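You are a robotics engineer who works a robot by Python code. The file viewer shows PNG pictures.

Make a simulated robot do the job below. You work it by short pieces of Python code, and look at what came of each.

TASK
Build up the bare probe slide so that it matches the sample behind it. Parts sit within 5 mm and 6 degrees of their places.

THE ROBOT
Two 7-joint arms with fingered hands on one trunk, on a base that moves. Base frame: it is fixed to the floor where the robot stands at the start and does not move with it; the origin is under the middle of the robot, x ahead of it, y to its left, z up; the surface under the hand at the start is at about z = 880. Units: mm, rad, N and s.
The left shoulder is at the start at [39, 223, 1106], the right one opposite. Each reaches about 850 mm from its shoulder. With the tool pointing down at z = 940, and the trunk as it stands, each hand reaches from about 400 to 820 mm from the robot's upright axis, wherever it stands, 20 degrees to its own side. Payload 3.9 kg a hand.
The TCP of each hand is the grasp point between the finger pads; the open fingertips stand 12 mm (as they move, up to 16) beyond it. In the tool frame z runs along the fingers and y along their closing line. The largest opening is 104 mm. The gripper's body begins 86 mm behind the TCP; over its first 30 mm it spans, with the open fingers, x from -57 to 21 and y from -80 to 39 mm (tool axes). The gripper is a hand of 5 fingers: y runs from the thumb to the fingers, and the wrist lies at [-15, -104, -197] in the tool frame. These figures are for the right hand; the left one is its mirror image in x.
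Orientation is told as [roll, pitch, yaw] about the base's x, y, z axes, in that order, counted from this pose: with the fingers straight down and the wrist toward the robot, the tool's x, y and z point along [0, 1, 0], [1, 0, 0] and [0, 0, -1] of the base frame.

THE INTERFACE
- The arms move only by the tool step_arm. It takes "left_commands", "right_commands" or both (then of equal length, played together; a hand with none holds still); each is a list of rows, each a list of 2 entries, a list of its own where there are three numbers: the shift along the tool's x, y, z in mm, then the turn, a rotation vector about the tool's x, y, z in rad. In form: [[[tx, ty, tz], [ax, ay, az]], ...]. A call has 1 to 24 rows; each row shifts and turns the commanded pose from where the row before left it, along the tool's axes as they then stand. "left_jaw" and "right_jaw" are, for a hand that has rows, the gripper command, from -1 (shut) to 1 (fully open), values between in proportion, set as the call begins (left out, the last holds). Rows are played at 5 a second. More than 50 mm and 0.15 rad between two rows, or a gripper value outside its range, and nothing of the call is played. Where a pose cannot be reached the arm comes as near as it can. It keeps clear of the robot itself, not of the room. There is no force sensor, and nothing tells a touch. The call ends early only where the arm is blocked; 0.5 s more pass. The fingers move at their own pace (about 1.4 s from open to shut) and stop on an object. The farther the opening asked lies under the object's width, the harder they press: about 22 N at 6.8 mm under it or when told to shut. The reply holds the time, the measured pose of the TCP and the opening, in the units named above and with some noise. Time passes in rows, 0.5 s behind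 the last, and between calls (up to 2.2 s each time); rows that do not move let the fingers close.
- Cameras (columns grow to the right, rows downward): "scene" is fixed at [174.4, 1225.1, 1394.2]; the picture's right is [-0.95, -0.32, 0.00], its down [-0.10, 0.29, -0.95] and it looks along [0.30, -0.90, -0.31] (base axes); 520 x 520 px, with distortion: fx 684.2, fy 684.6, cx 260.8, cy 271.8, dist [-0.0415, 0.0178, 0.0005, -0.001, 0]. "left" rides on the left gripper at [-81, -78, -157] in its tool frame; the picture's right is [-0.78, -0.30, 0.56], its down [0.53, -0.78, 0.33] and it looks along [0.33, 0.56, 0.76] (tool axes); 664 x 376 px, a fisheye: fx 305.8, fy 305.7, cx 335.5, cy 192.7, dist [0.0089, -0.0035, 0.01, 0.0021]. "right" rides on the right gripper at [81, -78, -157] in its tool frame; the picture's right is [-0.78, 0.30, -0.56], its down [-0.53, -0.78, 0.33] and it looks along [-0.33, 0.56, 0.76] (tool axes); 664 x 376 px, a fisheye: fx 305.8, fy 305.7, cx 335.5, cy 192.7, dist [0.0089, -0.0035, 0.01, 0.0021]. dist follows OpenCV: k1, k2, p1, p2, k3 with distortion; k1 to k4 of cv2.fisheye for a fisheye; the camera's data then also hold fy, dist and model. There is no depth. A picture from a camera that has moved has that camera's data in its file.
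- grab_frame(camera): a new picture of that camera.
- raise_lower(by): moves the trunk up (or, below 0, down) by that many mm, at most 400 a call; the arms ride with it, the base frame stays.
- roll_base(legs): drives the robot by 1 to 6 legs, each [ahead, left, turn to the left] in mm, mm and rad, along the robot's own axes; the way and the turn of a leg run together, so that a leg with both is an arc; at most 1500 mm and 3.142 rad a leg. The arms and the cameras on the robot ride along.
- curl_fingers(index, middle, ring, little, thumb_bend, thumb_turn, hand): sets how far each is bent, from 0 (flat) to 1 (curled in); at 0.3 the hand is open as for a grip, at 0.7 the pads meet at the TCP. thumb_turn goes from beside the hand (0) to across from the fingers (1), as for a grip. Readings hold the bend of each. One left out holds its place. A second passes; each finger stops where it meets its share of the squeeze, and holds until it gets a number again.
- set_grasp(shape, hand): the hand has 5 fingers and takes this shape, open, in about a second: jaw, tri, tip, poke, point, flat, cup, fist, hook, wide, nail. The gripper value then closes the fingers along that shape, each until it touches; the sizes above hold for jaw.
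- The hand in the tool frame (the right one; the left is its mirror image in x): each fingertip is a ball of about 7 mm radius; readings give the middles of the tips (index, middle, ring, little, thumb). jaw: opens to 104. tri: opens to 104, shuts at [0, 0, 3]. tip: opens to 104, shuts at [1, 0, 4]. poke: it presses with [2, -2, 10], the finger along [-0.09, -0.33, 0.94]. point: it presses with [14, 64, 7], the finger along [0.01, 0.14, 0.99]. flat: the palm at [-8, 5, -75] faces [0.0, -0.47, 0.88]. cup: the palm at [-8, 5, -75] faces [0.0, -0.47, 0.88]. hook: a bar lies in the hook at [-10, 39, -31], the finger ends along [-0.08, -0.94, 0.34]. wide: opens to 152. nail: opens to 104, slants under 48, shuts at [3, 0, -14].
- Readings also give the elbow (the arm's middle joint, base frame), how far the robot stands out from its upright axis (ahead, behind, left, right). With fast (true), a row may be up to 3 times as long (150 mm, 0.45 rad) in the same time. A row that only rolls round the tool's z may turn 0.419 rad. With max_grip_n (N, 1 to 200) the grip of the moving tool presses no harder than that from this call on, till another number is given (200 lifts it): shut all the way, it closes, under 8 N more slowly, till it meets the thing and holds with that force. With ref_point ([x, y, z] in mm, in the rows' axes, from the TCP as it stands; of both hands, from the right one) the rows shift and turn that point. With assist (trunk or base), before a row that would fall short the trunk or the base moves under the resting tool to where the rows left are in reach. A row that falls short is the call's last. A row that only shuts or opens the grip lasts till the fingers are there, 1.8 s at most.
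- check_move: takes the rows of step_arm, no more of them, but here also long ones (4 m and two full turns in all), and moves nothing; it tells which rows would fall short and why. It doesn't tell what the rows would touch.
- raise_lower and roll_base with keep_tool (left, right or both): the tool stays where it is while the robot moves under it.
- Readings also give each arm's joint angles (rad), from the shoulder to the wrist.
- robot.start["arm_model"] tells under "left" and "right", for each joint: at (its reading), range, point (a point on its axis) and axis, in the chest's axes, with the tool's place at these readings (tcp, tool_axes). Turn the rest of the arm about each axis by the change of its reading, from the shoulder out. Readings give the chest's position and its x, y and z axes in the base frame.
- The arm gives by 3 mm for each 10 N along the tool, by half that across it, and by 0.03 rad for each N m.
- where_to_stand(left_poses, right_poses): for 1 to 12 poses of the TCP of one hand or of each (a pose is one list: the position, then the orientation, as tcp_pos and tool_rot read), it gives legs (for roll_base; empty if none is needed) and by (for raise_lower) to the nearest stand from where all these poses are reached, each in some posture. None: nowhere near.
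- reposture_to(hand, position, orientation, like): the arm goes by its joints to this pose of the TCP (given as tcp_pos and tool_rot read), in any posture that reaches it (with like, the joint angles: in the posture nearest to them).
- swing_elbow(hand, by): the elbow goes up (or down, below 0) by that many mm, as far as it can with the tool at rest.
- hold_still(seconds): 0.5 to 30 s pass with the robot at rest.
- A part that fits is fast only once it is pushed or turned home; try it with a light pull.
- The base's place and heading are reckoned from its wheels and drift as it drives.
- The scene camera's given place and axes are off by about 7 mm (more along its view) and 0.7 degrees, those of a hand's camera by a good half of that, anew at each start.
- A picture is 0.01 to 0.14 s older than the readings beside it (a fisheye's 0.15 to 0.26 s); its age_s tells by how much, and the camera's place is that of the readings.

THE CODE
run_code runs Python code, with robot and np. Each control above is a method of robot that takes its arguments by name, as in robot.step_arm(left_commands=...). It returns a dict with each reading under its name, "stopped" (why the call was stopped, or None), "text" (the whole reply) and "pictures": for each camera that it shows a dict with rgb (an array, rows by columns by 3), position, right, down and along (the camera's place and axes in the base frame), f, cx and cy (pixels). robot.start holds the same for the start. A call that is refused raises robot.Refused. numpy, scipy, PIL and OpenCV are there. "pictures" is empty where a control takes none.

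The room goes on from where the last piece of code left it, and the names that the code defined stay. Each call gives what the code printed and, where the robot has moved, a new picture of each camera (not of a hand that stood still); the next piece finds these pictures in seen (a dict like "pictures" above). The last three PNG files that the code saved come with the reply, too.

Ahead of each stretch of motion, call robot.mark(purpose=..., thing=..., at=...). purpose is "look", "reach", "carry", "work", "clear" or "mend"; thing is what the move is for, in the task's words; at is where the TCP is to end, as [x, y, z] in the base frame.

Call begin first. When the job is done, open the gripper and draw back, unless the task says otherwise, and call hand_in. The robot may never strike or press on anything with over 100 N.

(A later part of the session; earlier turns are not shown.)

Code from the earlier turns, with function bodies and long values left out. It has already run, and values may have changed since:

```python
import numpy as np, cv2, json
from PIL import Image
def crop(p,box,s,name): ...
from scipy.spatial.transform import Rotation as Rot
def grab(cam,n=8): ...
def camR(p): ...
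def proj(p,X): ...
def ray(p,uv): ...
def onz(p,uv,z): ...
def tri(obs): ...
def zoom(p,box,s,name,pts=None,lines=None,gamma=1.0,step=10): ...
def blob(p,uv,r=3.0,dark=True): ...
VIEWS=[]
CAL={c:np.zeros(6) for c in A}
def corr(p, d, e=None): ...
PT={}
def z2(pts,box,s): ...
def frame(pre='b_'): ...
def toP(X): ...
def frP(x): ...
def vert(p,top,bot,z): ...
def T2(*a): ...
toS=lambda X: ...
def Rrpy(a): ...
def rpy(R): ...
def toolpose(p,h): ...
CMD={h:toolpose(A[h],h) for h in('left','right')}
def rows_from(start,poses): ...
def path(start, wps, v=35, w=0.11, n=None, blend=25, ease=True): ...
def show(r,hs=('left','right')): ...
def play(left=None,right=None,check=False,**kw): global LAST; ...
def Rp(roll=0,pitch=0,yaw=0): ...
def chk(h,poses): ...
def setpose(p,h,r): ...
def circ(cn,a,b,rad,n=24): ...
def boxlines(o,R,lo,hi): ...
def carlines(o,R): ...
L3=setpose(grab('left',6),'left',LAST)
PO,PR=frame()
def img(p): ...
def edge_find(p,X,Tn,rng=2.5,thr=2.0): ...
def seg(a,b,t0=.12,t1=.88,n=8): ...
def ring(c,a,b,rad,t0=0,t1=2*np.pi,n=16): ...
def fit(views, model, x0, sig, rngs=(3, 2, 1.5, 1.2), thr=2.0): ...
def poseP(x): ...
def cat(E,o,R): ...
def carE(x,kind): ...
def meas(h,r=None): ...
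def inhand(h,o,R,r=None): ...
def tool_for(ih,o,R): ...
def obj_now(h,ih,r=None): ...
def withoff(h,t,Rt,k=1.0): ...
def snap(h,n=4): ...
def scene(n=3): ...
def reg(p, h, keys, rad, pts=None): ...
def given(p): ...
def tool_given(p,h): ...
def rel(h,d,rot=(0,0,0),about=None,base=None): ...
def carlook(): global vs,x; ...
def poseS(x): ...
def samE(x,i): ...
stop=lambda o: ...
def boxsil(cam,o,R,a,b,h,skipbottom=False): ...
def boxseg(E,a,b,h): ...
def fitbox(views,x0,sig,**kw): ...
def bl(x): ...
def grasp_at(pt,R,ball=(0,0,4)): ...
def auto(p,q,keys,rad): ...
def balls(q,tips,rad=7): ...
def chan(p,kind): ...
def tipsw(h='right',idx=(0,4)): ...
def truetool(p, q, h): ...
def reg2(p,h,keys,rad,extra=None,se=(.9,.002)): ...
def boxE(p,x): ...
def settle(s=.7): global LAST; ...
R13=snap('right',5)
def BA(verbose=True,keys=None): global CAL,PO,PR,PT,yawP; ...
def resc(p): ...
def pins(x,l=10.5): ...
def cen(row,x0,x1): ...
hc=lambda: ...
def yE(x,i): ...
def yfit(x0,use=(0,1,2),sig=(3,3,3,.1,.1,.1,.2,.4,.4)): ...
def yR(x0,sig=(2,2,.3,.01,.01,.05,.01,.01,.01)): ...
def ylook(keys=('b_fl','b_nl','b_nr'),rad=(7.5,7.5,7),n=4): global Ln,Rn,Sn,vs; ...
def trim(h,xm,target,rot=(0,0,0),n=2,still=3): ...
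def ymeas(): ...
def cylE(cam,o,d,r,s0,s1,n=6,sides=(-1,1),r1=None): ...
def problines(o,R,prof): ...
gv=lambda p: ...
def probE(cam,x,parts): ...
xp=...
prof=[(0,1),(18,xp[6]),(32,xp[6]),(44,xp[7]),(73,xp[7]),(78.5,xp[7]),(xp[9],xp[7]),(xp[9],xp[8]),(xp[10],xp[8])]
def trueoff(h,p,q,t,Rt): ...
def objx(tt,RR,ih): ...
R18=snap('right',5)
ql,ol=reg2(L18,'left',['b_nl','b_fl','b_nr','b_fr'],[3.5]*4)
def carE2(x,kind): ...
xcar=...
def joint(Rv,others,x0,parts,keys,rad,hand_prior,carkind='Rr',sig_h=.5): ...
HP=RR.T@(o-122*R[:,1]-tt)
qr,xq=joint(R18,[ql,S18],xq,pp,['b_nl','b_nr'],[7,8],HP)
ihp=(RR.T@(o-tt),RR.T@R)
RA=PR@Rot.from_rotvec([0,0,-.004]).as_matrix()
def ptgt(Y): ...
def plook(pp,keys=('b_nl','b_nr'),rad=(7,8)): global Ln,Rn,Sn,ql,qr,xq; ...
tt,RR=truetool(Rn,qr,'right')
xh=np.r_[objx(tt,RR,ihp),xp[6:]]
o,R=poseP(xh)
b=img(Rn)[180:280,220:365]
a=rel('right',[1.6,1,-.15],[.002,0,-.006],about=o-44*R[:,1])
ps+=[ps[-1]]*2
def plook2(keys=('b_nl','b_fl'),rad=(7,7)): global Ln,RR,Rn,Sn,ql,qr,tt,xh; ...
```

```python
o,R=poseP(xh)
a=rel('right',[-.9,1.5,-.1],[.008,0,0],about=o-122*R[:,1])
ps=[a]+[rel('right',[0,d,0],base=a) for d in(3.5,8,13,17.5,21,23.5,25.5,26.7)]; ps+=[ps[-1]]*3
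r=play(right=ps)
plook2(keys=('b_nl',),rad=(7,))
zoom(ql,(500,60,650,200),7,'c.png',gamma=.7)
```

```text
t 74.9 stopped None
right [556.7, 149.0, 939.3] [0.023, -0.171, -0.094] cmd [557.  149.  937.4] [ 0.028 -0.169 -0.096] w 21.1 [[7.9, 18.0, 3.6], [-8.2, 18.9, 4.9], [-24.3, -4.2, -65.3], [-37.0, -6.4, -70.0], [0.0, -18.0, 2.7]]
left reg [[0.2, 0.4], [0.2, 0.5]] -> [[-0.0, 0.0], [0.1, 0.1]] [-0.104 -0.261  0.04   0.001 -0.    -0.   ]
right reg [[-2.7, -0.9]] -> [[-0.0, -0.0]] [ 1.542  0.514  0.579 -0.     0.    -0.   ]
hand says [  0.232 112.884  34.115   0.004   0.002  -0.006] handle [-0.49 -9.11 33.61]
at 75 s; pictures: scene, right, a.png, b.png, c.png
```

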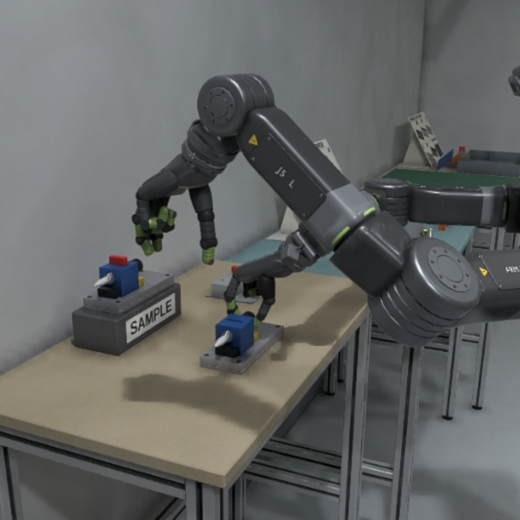

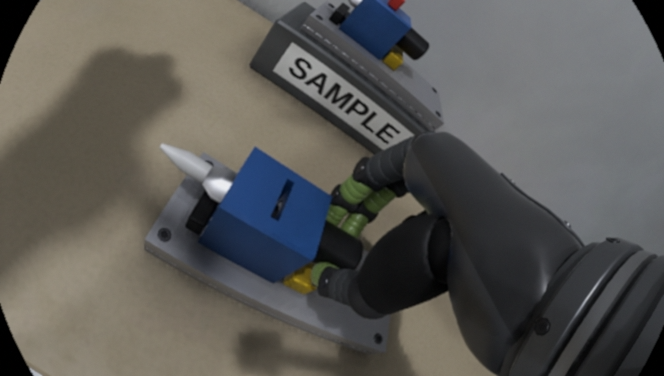

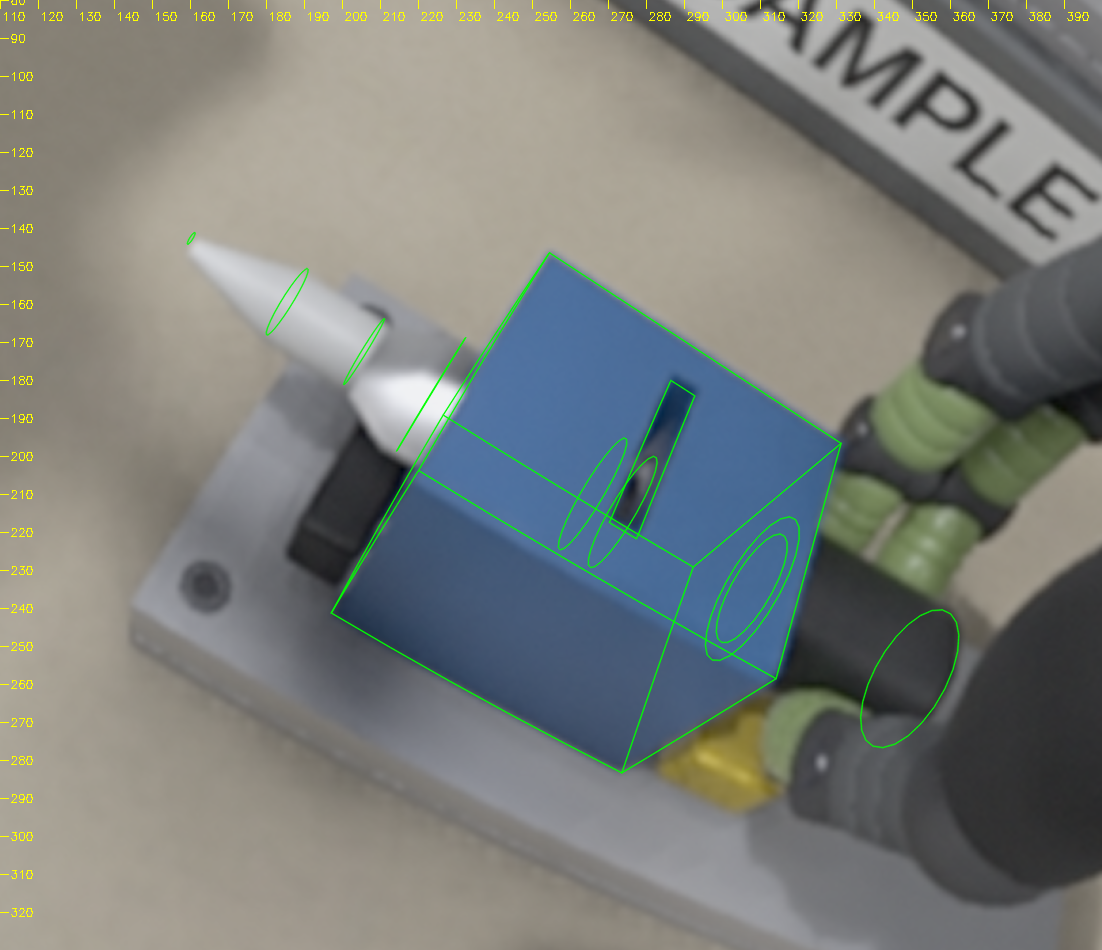

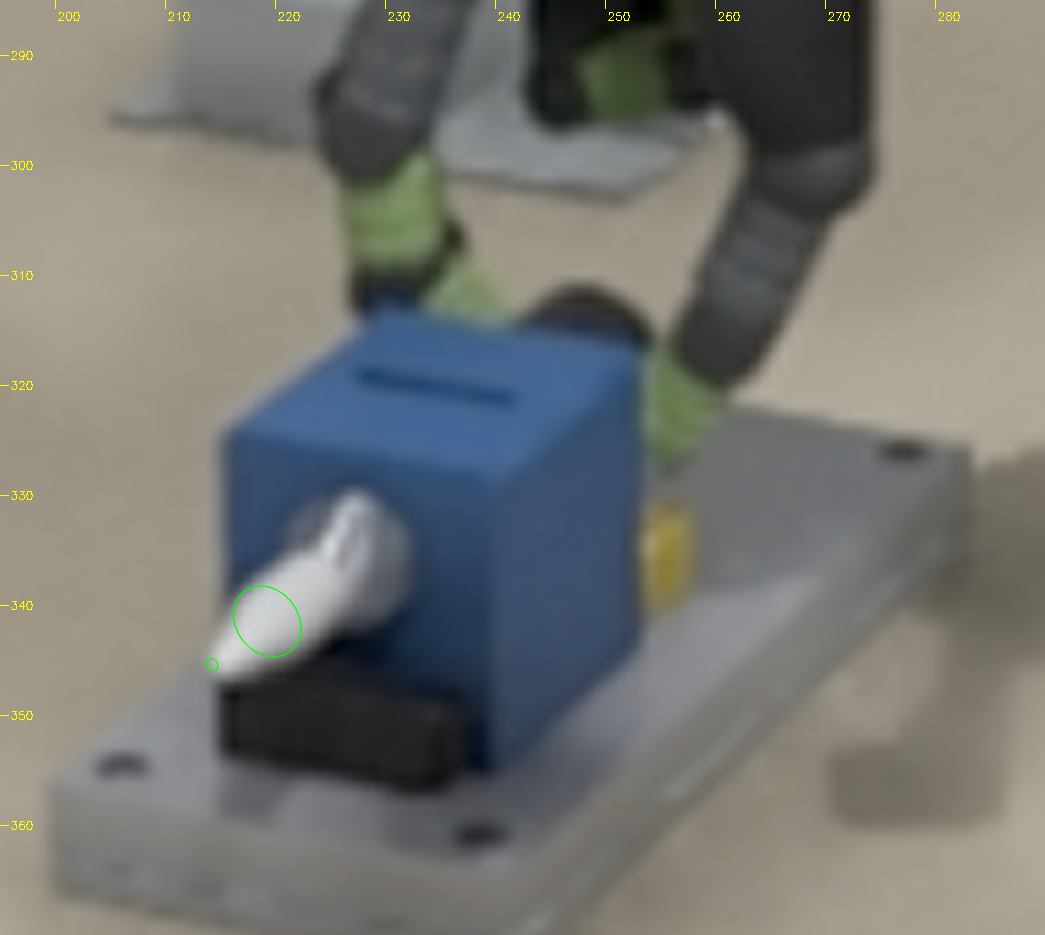

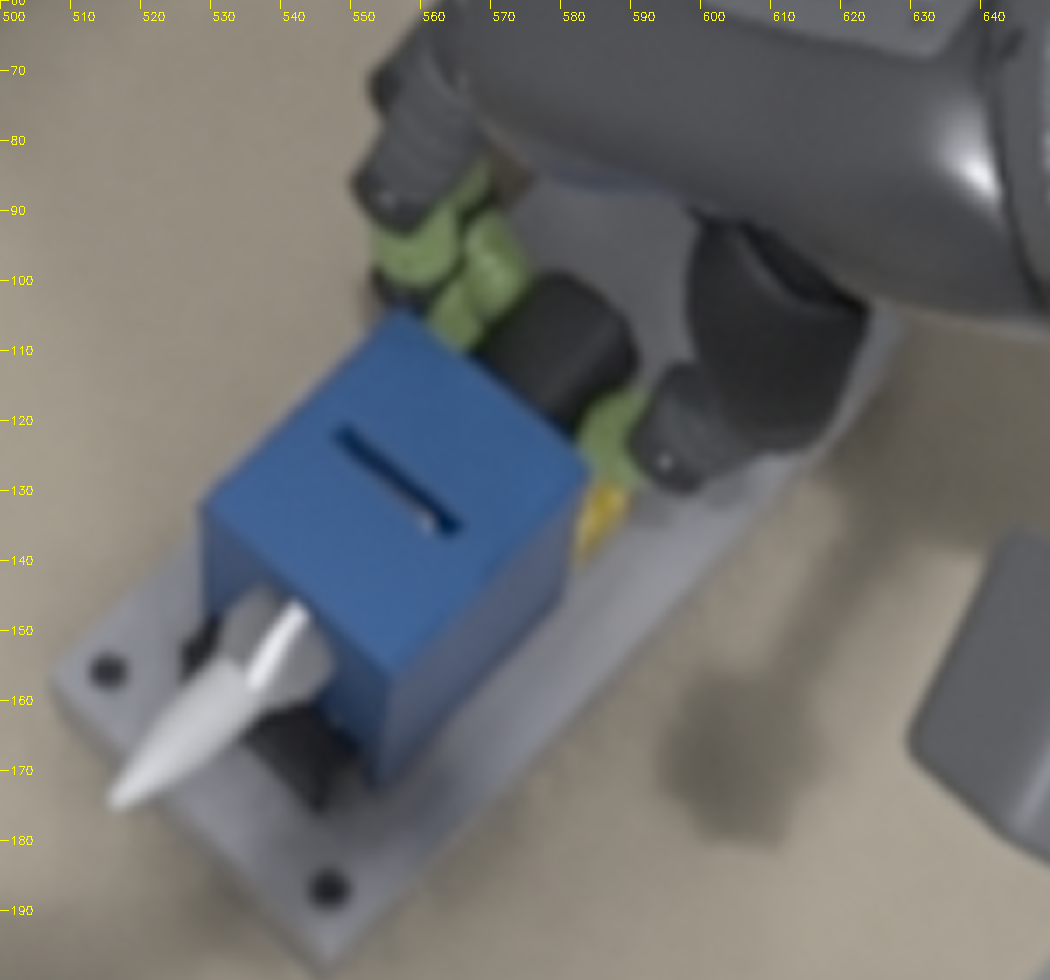

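```python
qr,_=reg2(Rn,'right',['b_nl','b_nr'],[8,7],se=(1.2,.001))
cv=[qr,ql,Sn]
def carE3(x,kind):
    E=carE2(x,{'Rp':'Rt'}.get(kind,kind))
    if kind=='Rp': w,l,h=x[6:9]; return E[:5]+[seg((w,l,h),(-w,l,h),.05,.3,3),seg((w,-l,h),(-w,-l,h),.05,.3,3),E[7],seg((-w,l,0),(-w,l,h),.45,.8,3)]
    if kind=='L': return E[:1]+E[2:3]+E[4:]
    if kind=='S': return E[:2]+E[3:]
    return E
ck=['Rp','L','S']
xk=fit(cv,lambda x,i:cat(carE3(x,ck[i]),*poseP(x)),xcar,[1,1,.1,.003,.01,.02]+[.01]*7,rngs=(2,1.5,1.2)); print('car',xk[:6].round(3))
pp=[('cone','neck','end'),('cone','neck','end'),('cone','end')]
xq=fit(cv,lambda x,i:probE(cv[i],x,pp[i]),xh,[2,2,2,.03,.001,.03]+[.01]*5,rngs=(2.5,2,1.5,1.2)); print('probe',xq[:6].round(3),'tip beyond carriage centre',xq[1]-xk[1])
SO=np.mean([PT['s_nl']-(PT['b_nl']-PO),PT['s_nr']-(PT['b_nr']-PO),PT['s_fr']-(PT['b_fr']-PO)],0); dS=toP(SO)
sv=[VIEWS[1]['q'],gv(L3),VIEWS[0]['q']]
xs=fit(sv,lambda x,i:cat(samE(x,i),*poseS(x)),[0,35,0,0,0,0],[3,3,3,.003,.003,.003]); print('sample car',xs.round(2))
sv=[VIEWS[1]['q'],gv(L3),VIEWS[0]['q'],gv(R13)]; sp=[('cone','end'),('cone','end'),('cone','end'),('end',)]
xsp=fit(sv,lambda x,i:probE(sv[i],x,sp[i]),np.r_[dS+[0,110,34],0,0,0,xp[6:]],[2,2,2,.005,.001,.005]+[.01]*5,rngs=(2.5,2,1.5,1.2)); print('sample probe',(xsp[:3]-dS).round(2),xsp[1]-dS[1]-xs[1])
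zoom(qr,(255,165,310,235),14,'a.png',gamma=.5)
```

```text
right reg [[-2.7, -0.8], [-2.3, 0.1]] -> [[0.0, -0.1], [-0.0, 0.1]] [ 1.731  0.38   0.335  0.     0.    -0.001]
n 89 of 91 rms 0.35 sd [0.144 0.153 0.182 0.003 0.003 0.003 0.01  0.01  0.01  0.01  0.01  0.01  0.014]
car [-1.365 37.239 -0.252 -0.002  0.021 -0.014]
n 57 of 61 rms 0.33 sd [0.214 0.205 0.308 0.004 0.001 0.004 0.01  0.01  0.01  0.01  0.01 ]
probe [ -0.249 112.209  33.824   0.004   0.002  -0.007] tip beyond carriage centre 74.96979239666291
n 88 of 92 rms 0.29 sd [0.173 0.136 0.125 0.003 0.004 0.002]
sample car [-0.5  34.28  0.15  0.   -0.   -0.  ]
n 49 of 50 rms 0.27 sd [0.345 0.109 0.235 0.006 0.001 0.005 0.01  0.01  0.01  0.01  0.01 ]
sample probe [ -0.62 108.92  34.57] 74.63144829138433
at 75 s; pictures: a.png
```

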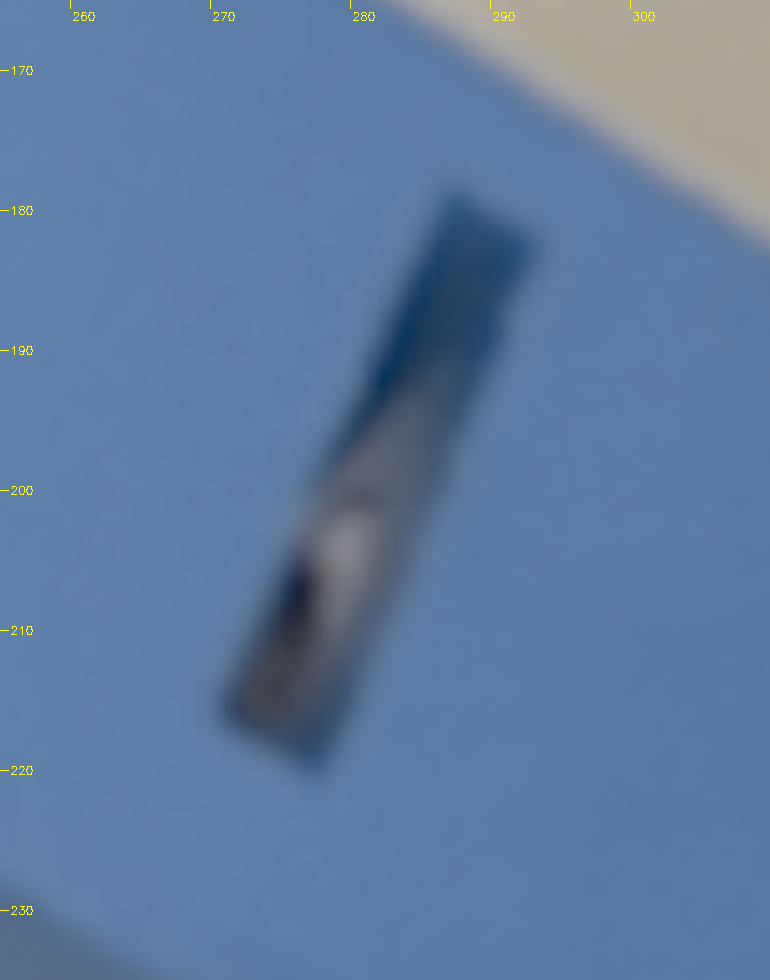

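```python
xcar=xk.copy()
tv=[VIEWS[0]['q'],VIEWS[1]['q'],VIEWS[2]['q']]
xr=fitbox([chan(p,'r') for p in tv],[*toP(PT['red'])-[-1,1,1.5],0,0,0,16.1,5.4,14.2],[3,3,3,.003,.003,.03,1,1,1],thr=4); print(xr.round(3),frP(xr[:3]))
RK=Rp(0,0); gk=grasp_at(frP(xr[:3])-[0,0,6],RK,(0,-.6,3.7))
up=frP([8,-40,112])
robot.mark(purpose='clear',thing='probe',at=up.tolist())
p0,Rc=CMD['right']
ps=[rel('right',[0,-.7,0]),rel('right',[0,-1.5,1])]
ps+=path(ps[-1],[(p0+PR@[0,-8,45],Rc),(up,Rp(0,-.1))],v=26,blend=18)
r=play(right=ps,right_jaw=-0.1,max_grip_n=8)
robot.mark(purpose='reach',thing='red key',at=gk.tolist())
LAST=robot.set_grasp(shape='tip',hand='right'); show(LAST,['right'])
off=np.array([1.5,-.3,-2.8])
ps=path(CMD['right'],[(gk+off+[-20,25,75],RK),(gk+off+[0,0,26],RK)],v=34,blend=25); ps+=[ps[-1]]*3
print(play(right=ps,check=True))
r=play(right=ps,right_jaw=-0.08)
R19=snap('right',4); S19=scene()
q,o19=reg2(R19,'right',['y_f','y_n'],[6.5,6.5],extra=[(boxE(corr(R19,CAL['right']),xr),'r')])
tt,RR=truetool(R19,q,'right'); tp=np.array(LAST['right_fingertips'])[[0,4]]@RR.T+tt; print(tt,(tp-frP(xr[:3]))@PR)
zoom(q,(230,160,410,340),6,'a.png',gamma=.7,lines=bl(xr)+balls(q,tp))
zoom(S19,(195,225,290,370),7,'b.png',gamma=.7)
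```

```text
n 84 of 84 rms 0.17 sd [0.19  0.141 0.24  0.003 0.003 0.011 0.157 0.121 0.311]
[ 158.926 -313.671   29.767   -0.       0.      -0.006   15.695    5.124   14.139] [ 688.61027149 -170.1008686   931.89616272]
t 77.7 stopped None
right [561.1, 116.3, 1015.3] [-0.001, -0.102, -0.088] cmd [ 561.9  115.6 1014.1] [ 0.    -0.1   -0.086] w 46.5 [[9.3, 30.2, 5.2], [-9.0, 31.2, 4.4], [-25.4, -7.0, -55.7], [-36.4, -8.6, -62.1], [-0.6, -31.0, 2.2]]
t 78.6 stopped None
right [561.1, 116.6, 1015.1] [-0.002, -0.102, -0.088] cmd [ 561.9  115.6 1014.1] [ 0.    -0.1   -0.086] w 96.2 [[-0.1, 57.7, 3.1], [-8.6, -2.7, -43.1], [-25.4, -7.0, -55.7], [-36.4, -8.6, -62.1], [0.4, -58.8, 2.5]]
every row is in reach
right fingertips at the last pose, as now bent (base frame): [[747.0, -176.0, 953.0], [685.0, -179.0, 1001.0], [680.0, -195.0, 1011.0], [678.0, -207.0, 1017.0], [631.0, -166.0, 954.0]]
t 82.4 stopped None
right [688.9, -170.4, 955.3] [-0.001, -0.003, -0.085] cmd [ 690.7 -170.5  952.8] [ 0.     0.    -0.086] w 48.0 [[0.0, 30.3, 3.7], [-9.2, -3.6, -46.9], [-25.4, -7.0, -55.7], [-35.4, -7.9, -61.5], [0.1, -32.0, 3.1]]
right reg [[0.5, 0.2], [0.7, -0.3]] -> [[0.1, 0.2], [0.3, -0.1]] [ 0.063 -0.05  -1.122  0.     0.    -0.001]
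[ 688.40555196 -170.05092543  956.25323708] [[ 30.10250054   0.08706051  20.74673969]
 [-32.19907848   0.06258326  21.16225413]]
at 82 s; pictures: scene, right, a.png, b.png
```

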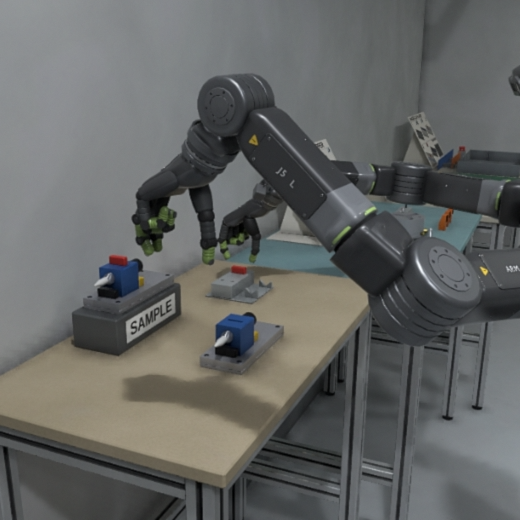

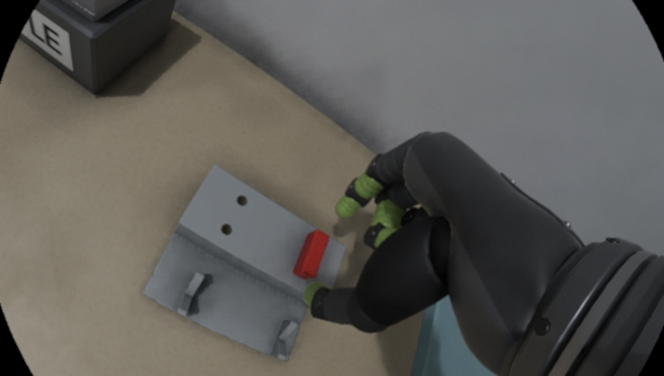

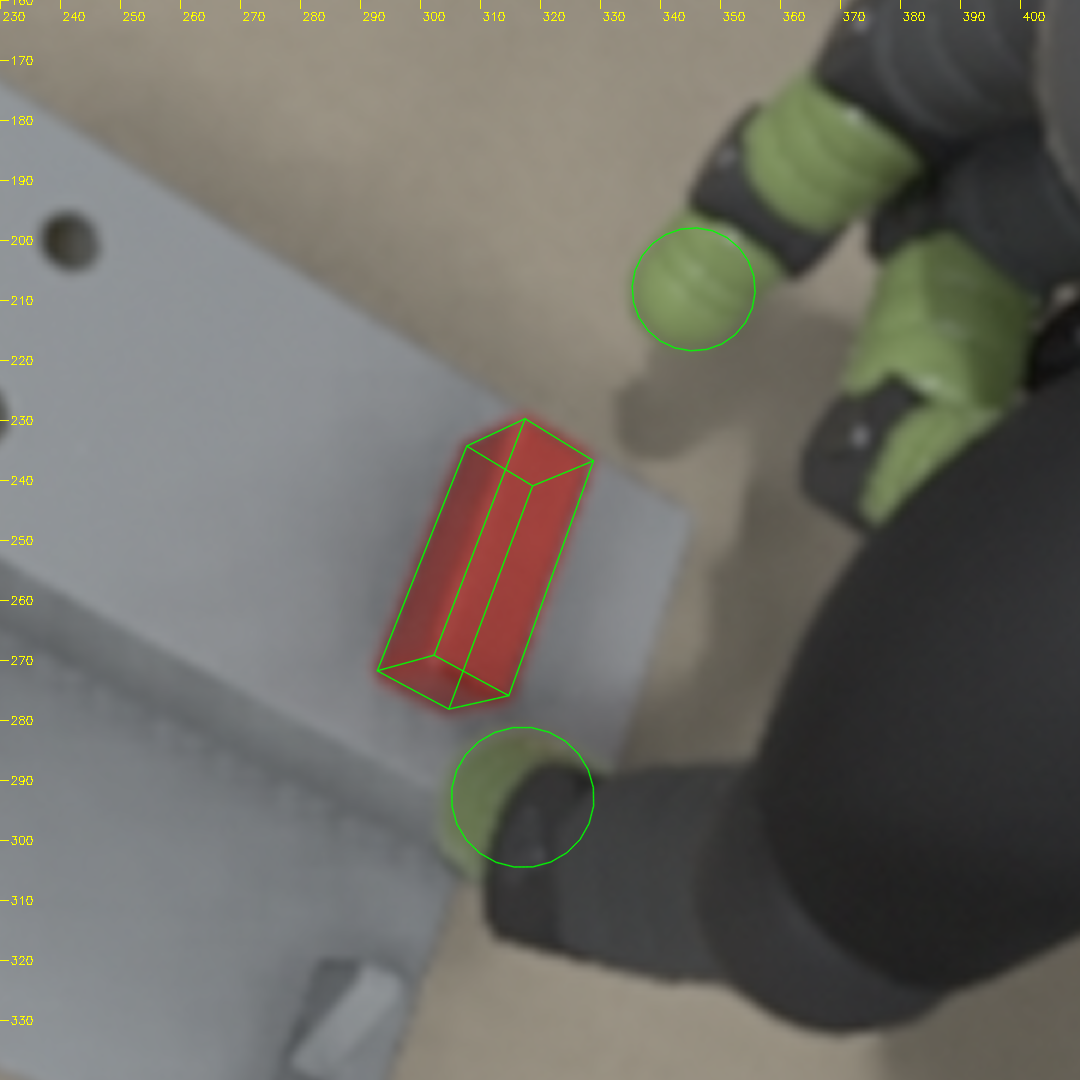

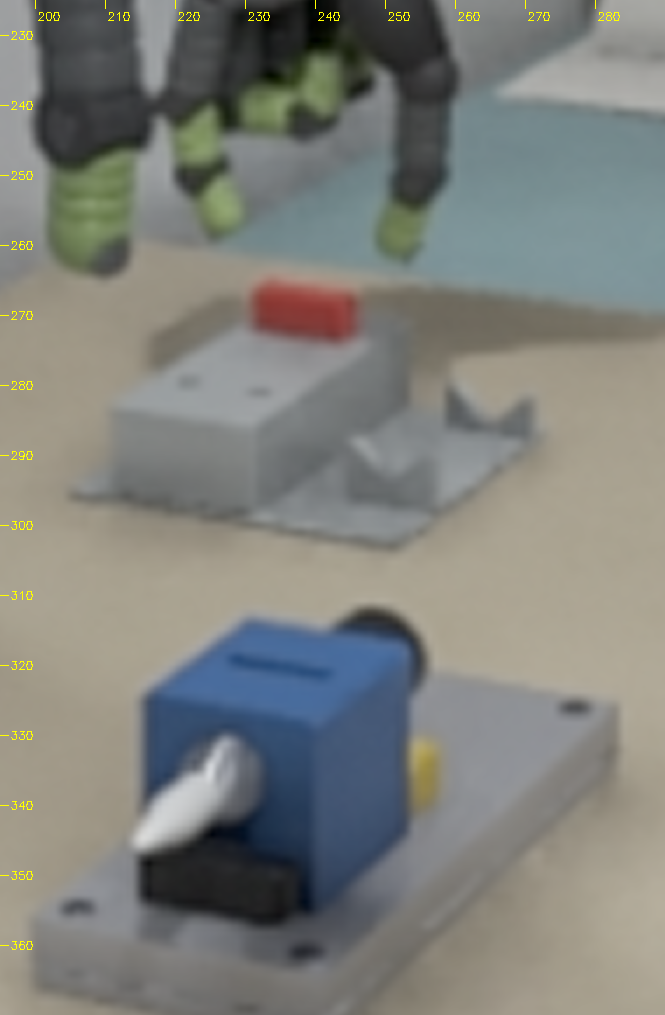

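```python
ps=path(CMD['right'],[rel('right',[.9,-.3,-26.5])],v=8); ps+=[ps[-1]]*3
r=play(right=ps)
R20=snap('right',4); S20=scene()
q,o20=reg2(R20,'right',['y_f','y_n'],[7,7],extra=[(boxE(corr(R20,CAL['right']),xr),'r')])
tt,RR=truetool(R20,q,'right'); tp=np.array(LAST['right_fingertips'])[[0,4]]@RR.T+tt; print(tt,(tp-frP(xr[:3]))@PR)
zoom(q,(270,170,400,320),6,'a.png',gamma=.7,lines=bl(xr)+balls(q,tp))
zoom(S20,(205,235,275,300),12,'b.png',gamma=.7)
```

```text
t 84.1 stopped None
right [690.9, -170.3, 928.6] [-0.001, -0.003, -0.085] cmd [ 691.6 -170.8  926.3] [ 0.     0.    -0.086] w 48.0 [[0.0, 30.3, 3.7], [-9.2, -3.6, -46.9], [-25.4, -7.0, -55.7], [-35.4, -7.9, -61.5], [0.1, -32.0, 3.1]]
right reg [[-0.3, -1.3], [-0.1, -2.0]] -> [[0.1, 0.3], [0.2, -0.1]] [ 0.514  0.84  -1.619 -0.001  0.001 -0.   ]
[ 689.36724652 -170.6758786   929.8923179 ] [[ 31.11393373  -0.49521304  -5.61944326]
 [-31.18754708  -0.4339878   -5.19313255]]
at 84 s; pictures: scene, right, a.png, b.png
```

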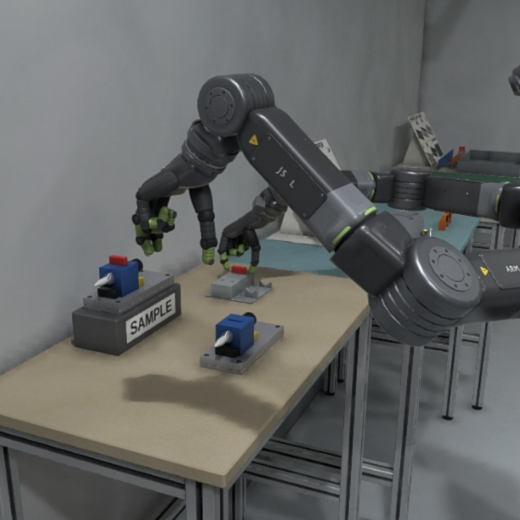

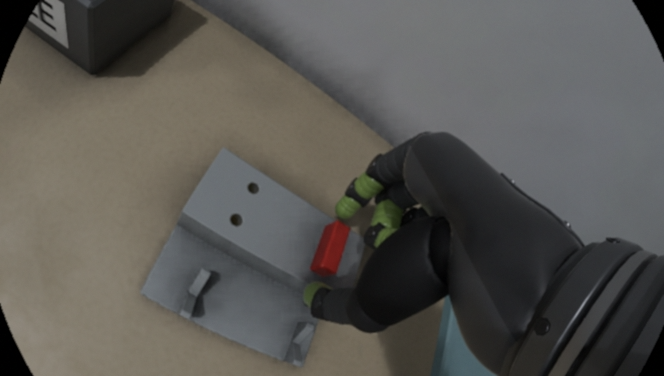

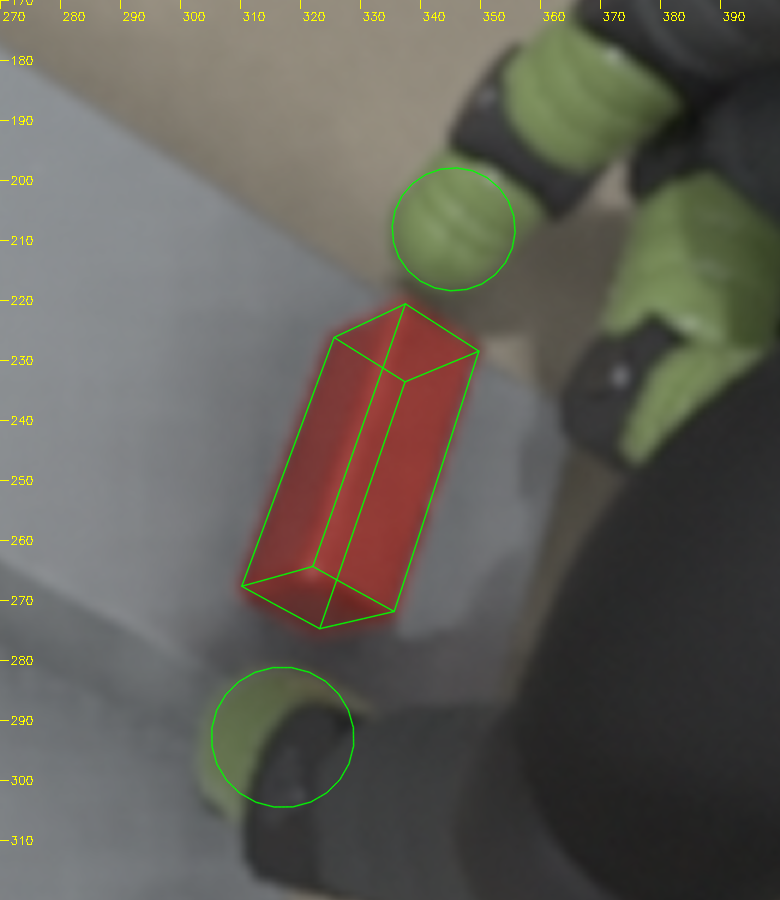

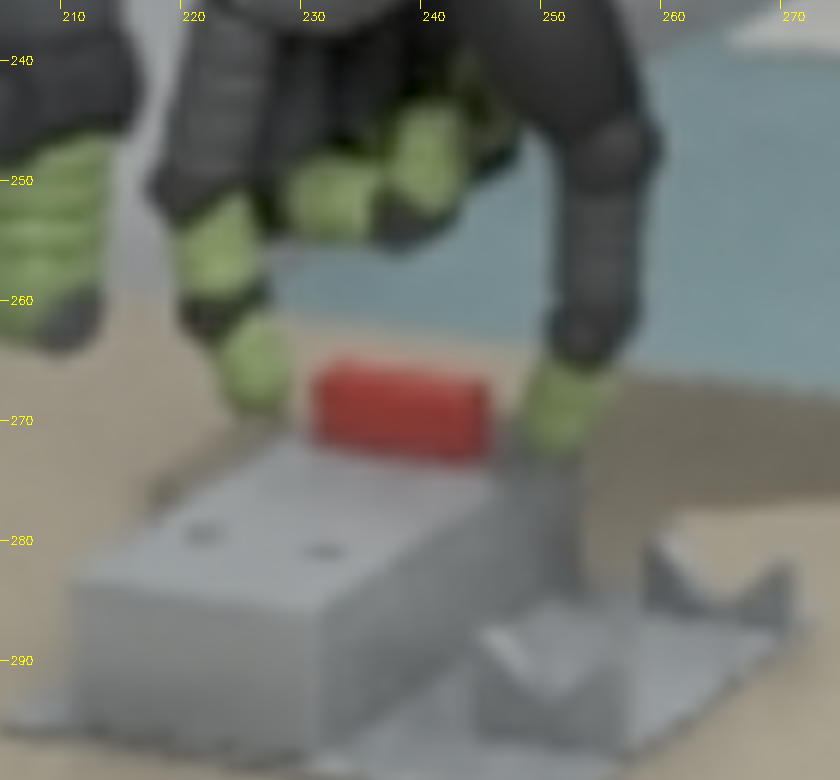

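```python
r=play(right=[CMD['right']]*6,right_jaw=-1,max_grip_n=7)
R21=snap('right',4); S21=scene()
q,o21=reg2(R21,'right',['y_f','y_n'],[7,7])
tt,RR=truetool(R21,q,'right'); tp=np.array(LAST['right_fingertips'])[[0,4]]@RR.T+tt; print(tt,(tp-frP(xr[:3]))@PR)
o,R=poseP(xr); ihk=(RR.T@(o-tt),RR.T@R)
zoom(q,(270,170,400,320),6,'a.png',gamma=.7,lines=bl(xr)+balls(q,tp))
zoom(S21,(205,235,275,300),12,'b.png',gamma=.7)
```

```text
t 86.1 stopped None
right [691.0, -170.3, 928.7] [-0.001, -0.003, -0.085] cmd [ 691.6 -170.8  926.3] [ 0.     0.    -0.086] w 30.5 [[-0.4, 21.1, 3.6], [-8.3, -4.1, -54.7], [-23.3, -7.2, -62.4], [-36.7, -6.7, -67.9], [-0.1, -22.5, 2.0]]
right reg [[-0.4, -1.2], [-0.1, -1.9]] -> [[-0.1, 0.2], [0.1, -0.2]] [ 0.37   0.811 -0.912 -0.     0.    -0.   ]
[ 689.90092864 -170.69615546  929.34827527] [[ 22.44797289  -0.86213784  -6.08627751]
 [-21.15679403  -0.61057886  -4.61283953]]
at 86 s; pictures: scene, right, a.png, b.png
```

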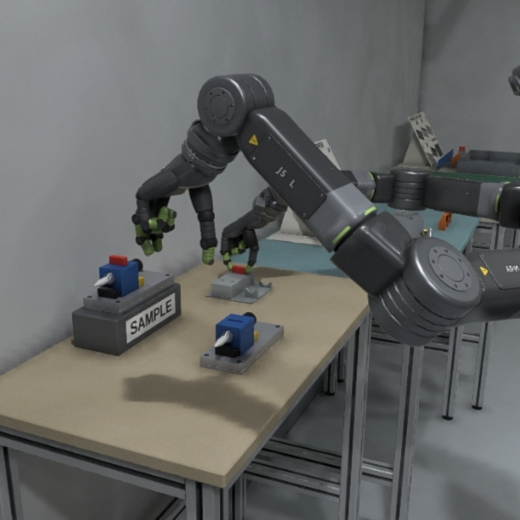

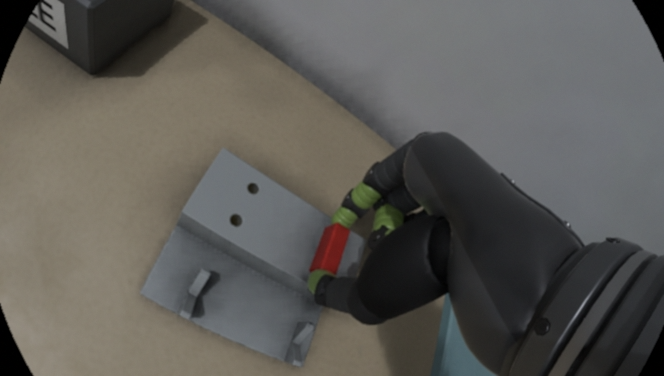

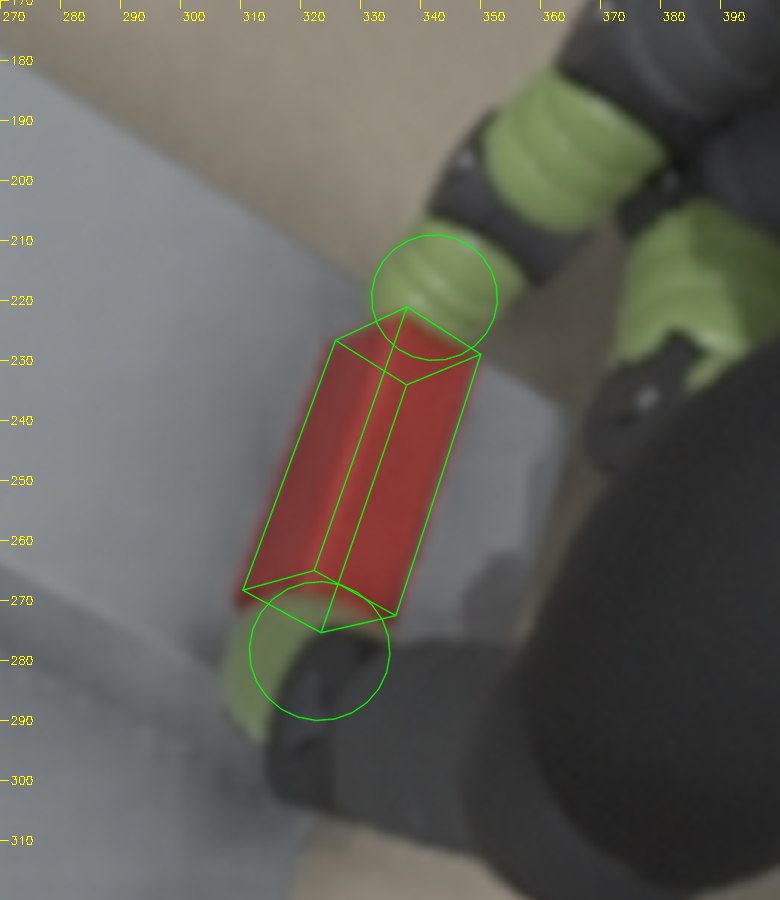

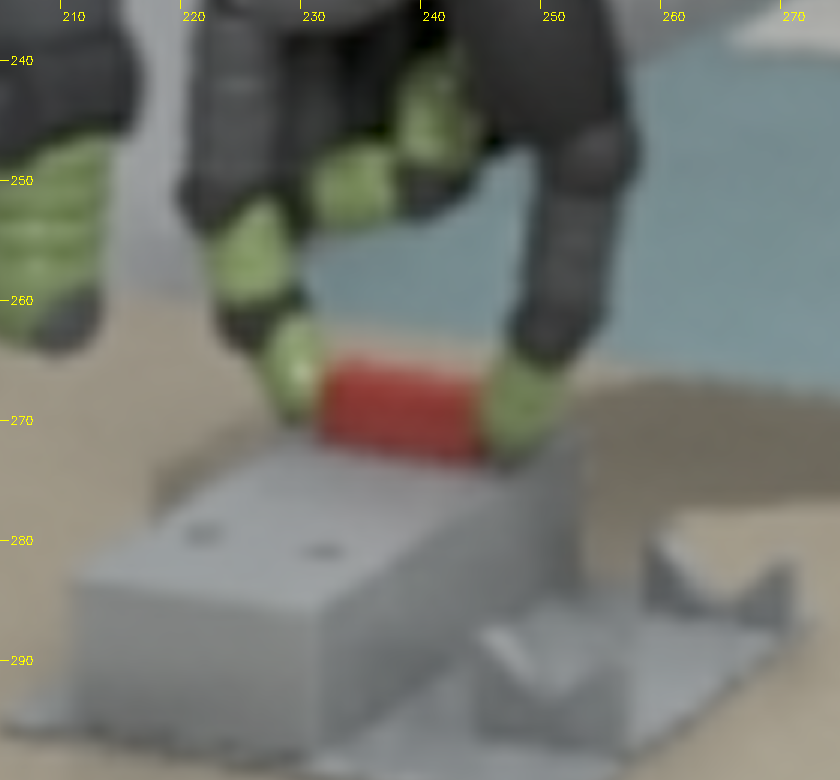

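```python
co,cR=poseP(xcar); slotc=toP(co+cR@[0,0,xcar[8]]); print(slotc)
RC=PR@Rot.from_rotvec([0,0,xcar[5]]).as_matrix()
robot.mark(purpose='carry',thing='red key',at=tool_for(ihk,frP(slotc+[0,0,14.2]),RC)[0].tolist())
t,Rt=trueoff('right',R21,q,*tool_for(ihk,frP([slotc[0],slotc[1],105]),RC))
p0,Rc=CMD['right']
ps=[rel('right',[0,0,d]) for d in(2,7,15,25,38)]
ps+=path(ps[-1],[(p0+[-8,20,72],Rc),(t+[10,-50,6],Rt),(t,Rt)],v=36,blend=20); ps+=[ps[-1]]*3
print(len(ps),play(right=ps,check=True))
r=play(right=ps)
def klook(keys=('b_nl','b_nr'),rad=(7,7)):
    global Rn,Sn,Ln,qr,ql,tt,RR,xh
    Rn=snap('right',5); Sn=scene(4); Ln=snap('left',4); ql,ol=reg2(Ln,'left',['b_nl','b_fl'],[3.5]*2,se=(.4,.001))
    qr,_=reg2(Rn,'right',list(keys),list(rad),se=(1.2,.001))
    tt,RR=truetool(Rn,qr,'right'); xh=np.r_[objx(tt,RR,ihk),xr[6:]]; print('hand says',xh[:6].round(3))
    zoom(qr,(230,190,390,350),7,'a.png',gamma=.6,lines=bl(xh)[:1]+carlines(*poseP(xcar))[6:7])
    zoom(Sn,(205,275,270,340),15,'b.png',gamma=.7,lines=bl(xh)[:1])
    zoom(ql,(520,70,610,160),11,'c.png',gamma=.7,lines=bl(xh)[:1])
klook(rad=(6,6))
```

```text
[-0.31217049 37.31469263 51.00263486]
23 every row is in reach
right fingertips at the last pose, as now bent (base frame): [[583.0, 191.0, 999.0], [557.0, 184.0, 1059.0], [552.0, 169.0, 1066.0], [551.0, 157.0, 1071.0], [539.0, 195.0, 1000.0]]
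t 90.8 stopped None
right [561.8, 193.1, 1002.7] [-0.004, 0.0, -0.095] cmd [ 563.2  192.6 1001.5] [ 0.    -0.    -0.095] w 30.3 [[-0.4, 21.1, 3.6], [-8.4, -2.4, -57.7], [-25.4, -3.8, -65.2], [-37.5, -4.8, -71.2], [-0.1, -22.5, 2.0]]
left reg [[0.2, 0.5], [0.3, 0.3]] -> [[-0.0, 0.1], [0.1, -0.0]] [-0.124 -0.229  0.079  0.    -0.    -0.   ]
right reg [[-1.3, -0.5], [-1.2, -0.1]] -> [[0.0, -0.1], [-0.0, 0.1]] [ 1.139  0.283 -0.074  0.     0.    -0.   ]
hand says [  0.034  36.716 103.744  -0.003   0.003  -0.015]
at 91 s; pictures: scene, right, a.png, b.png, c.png
```

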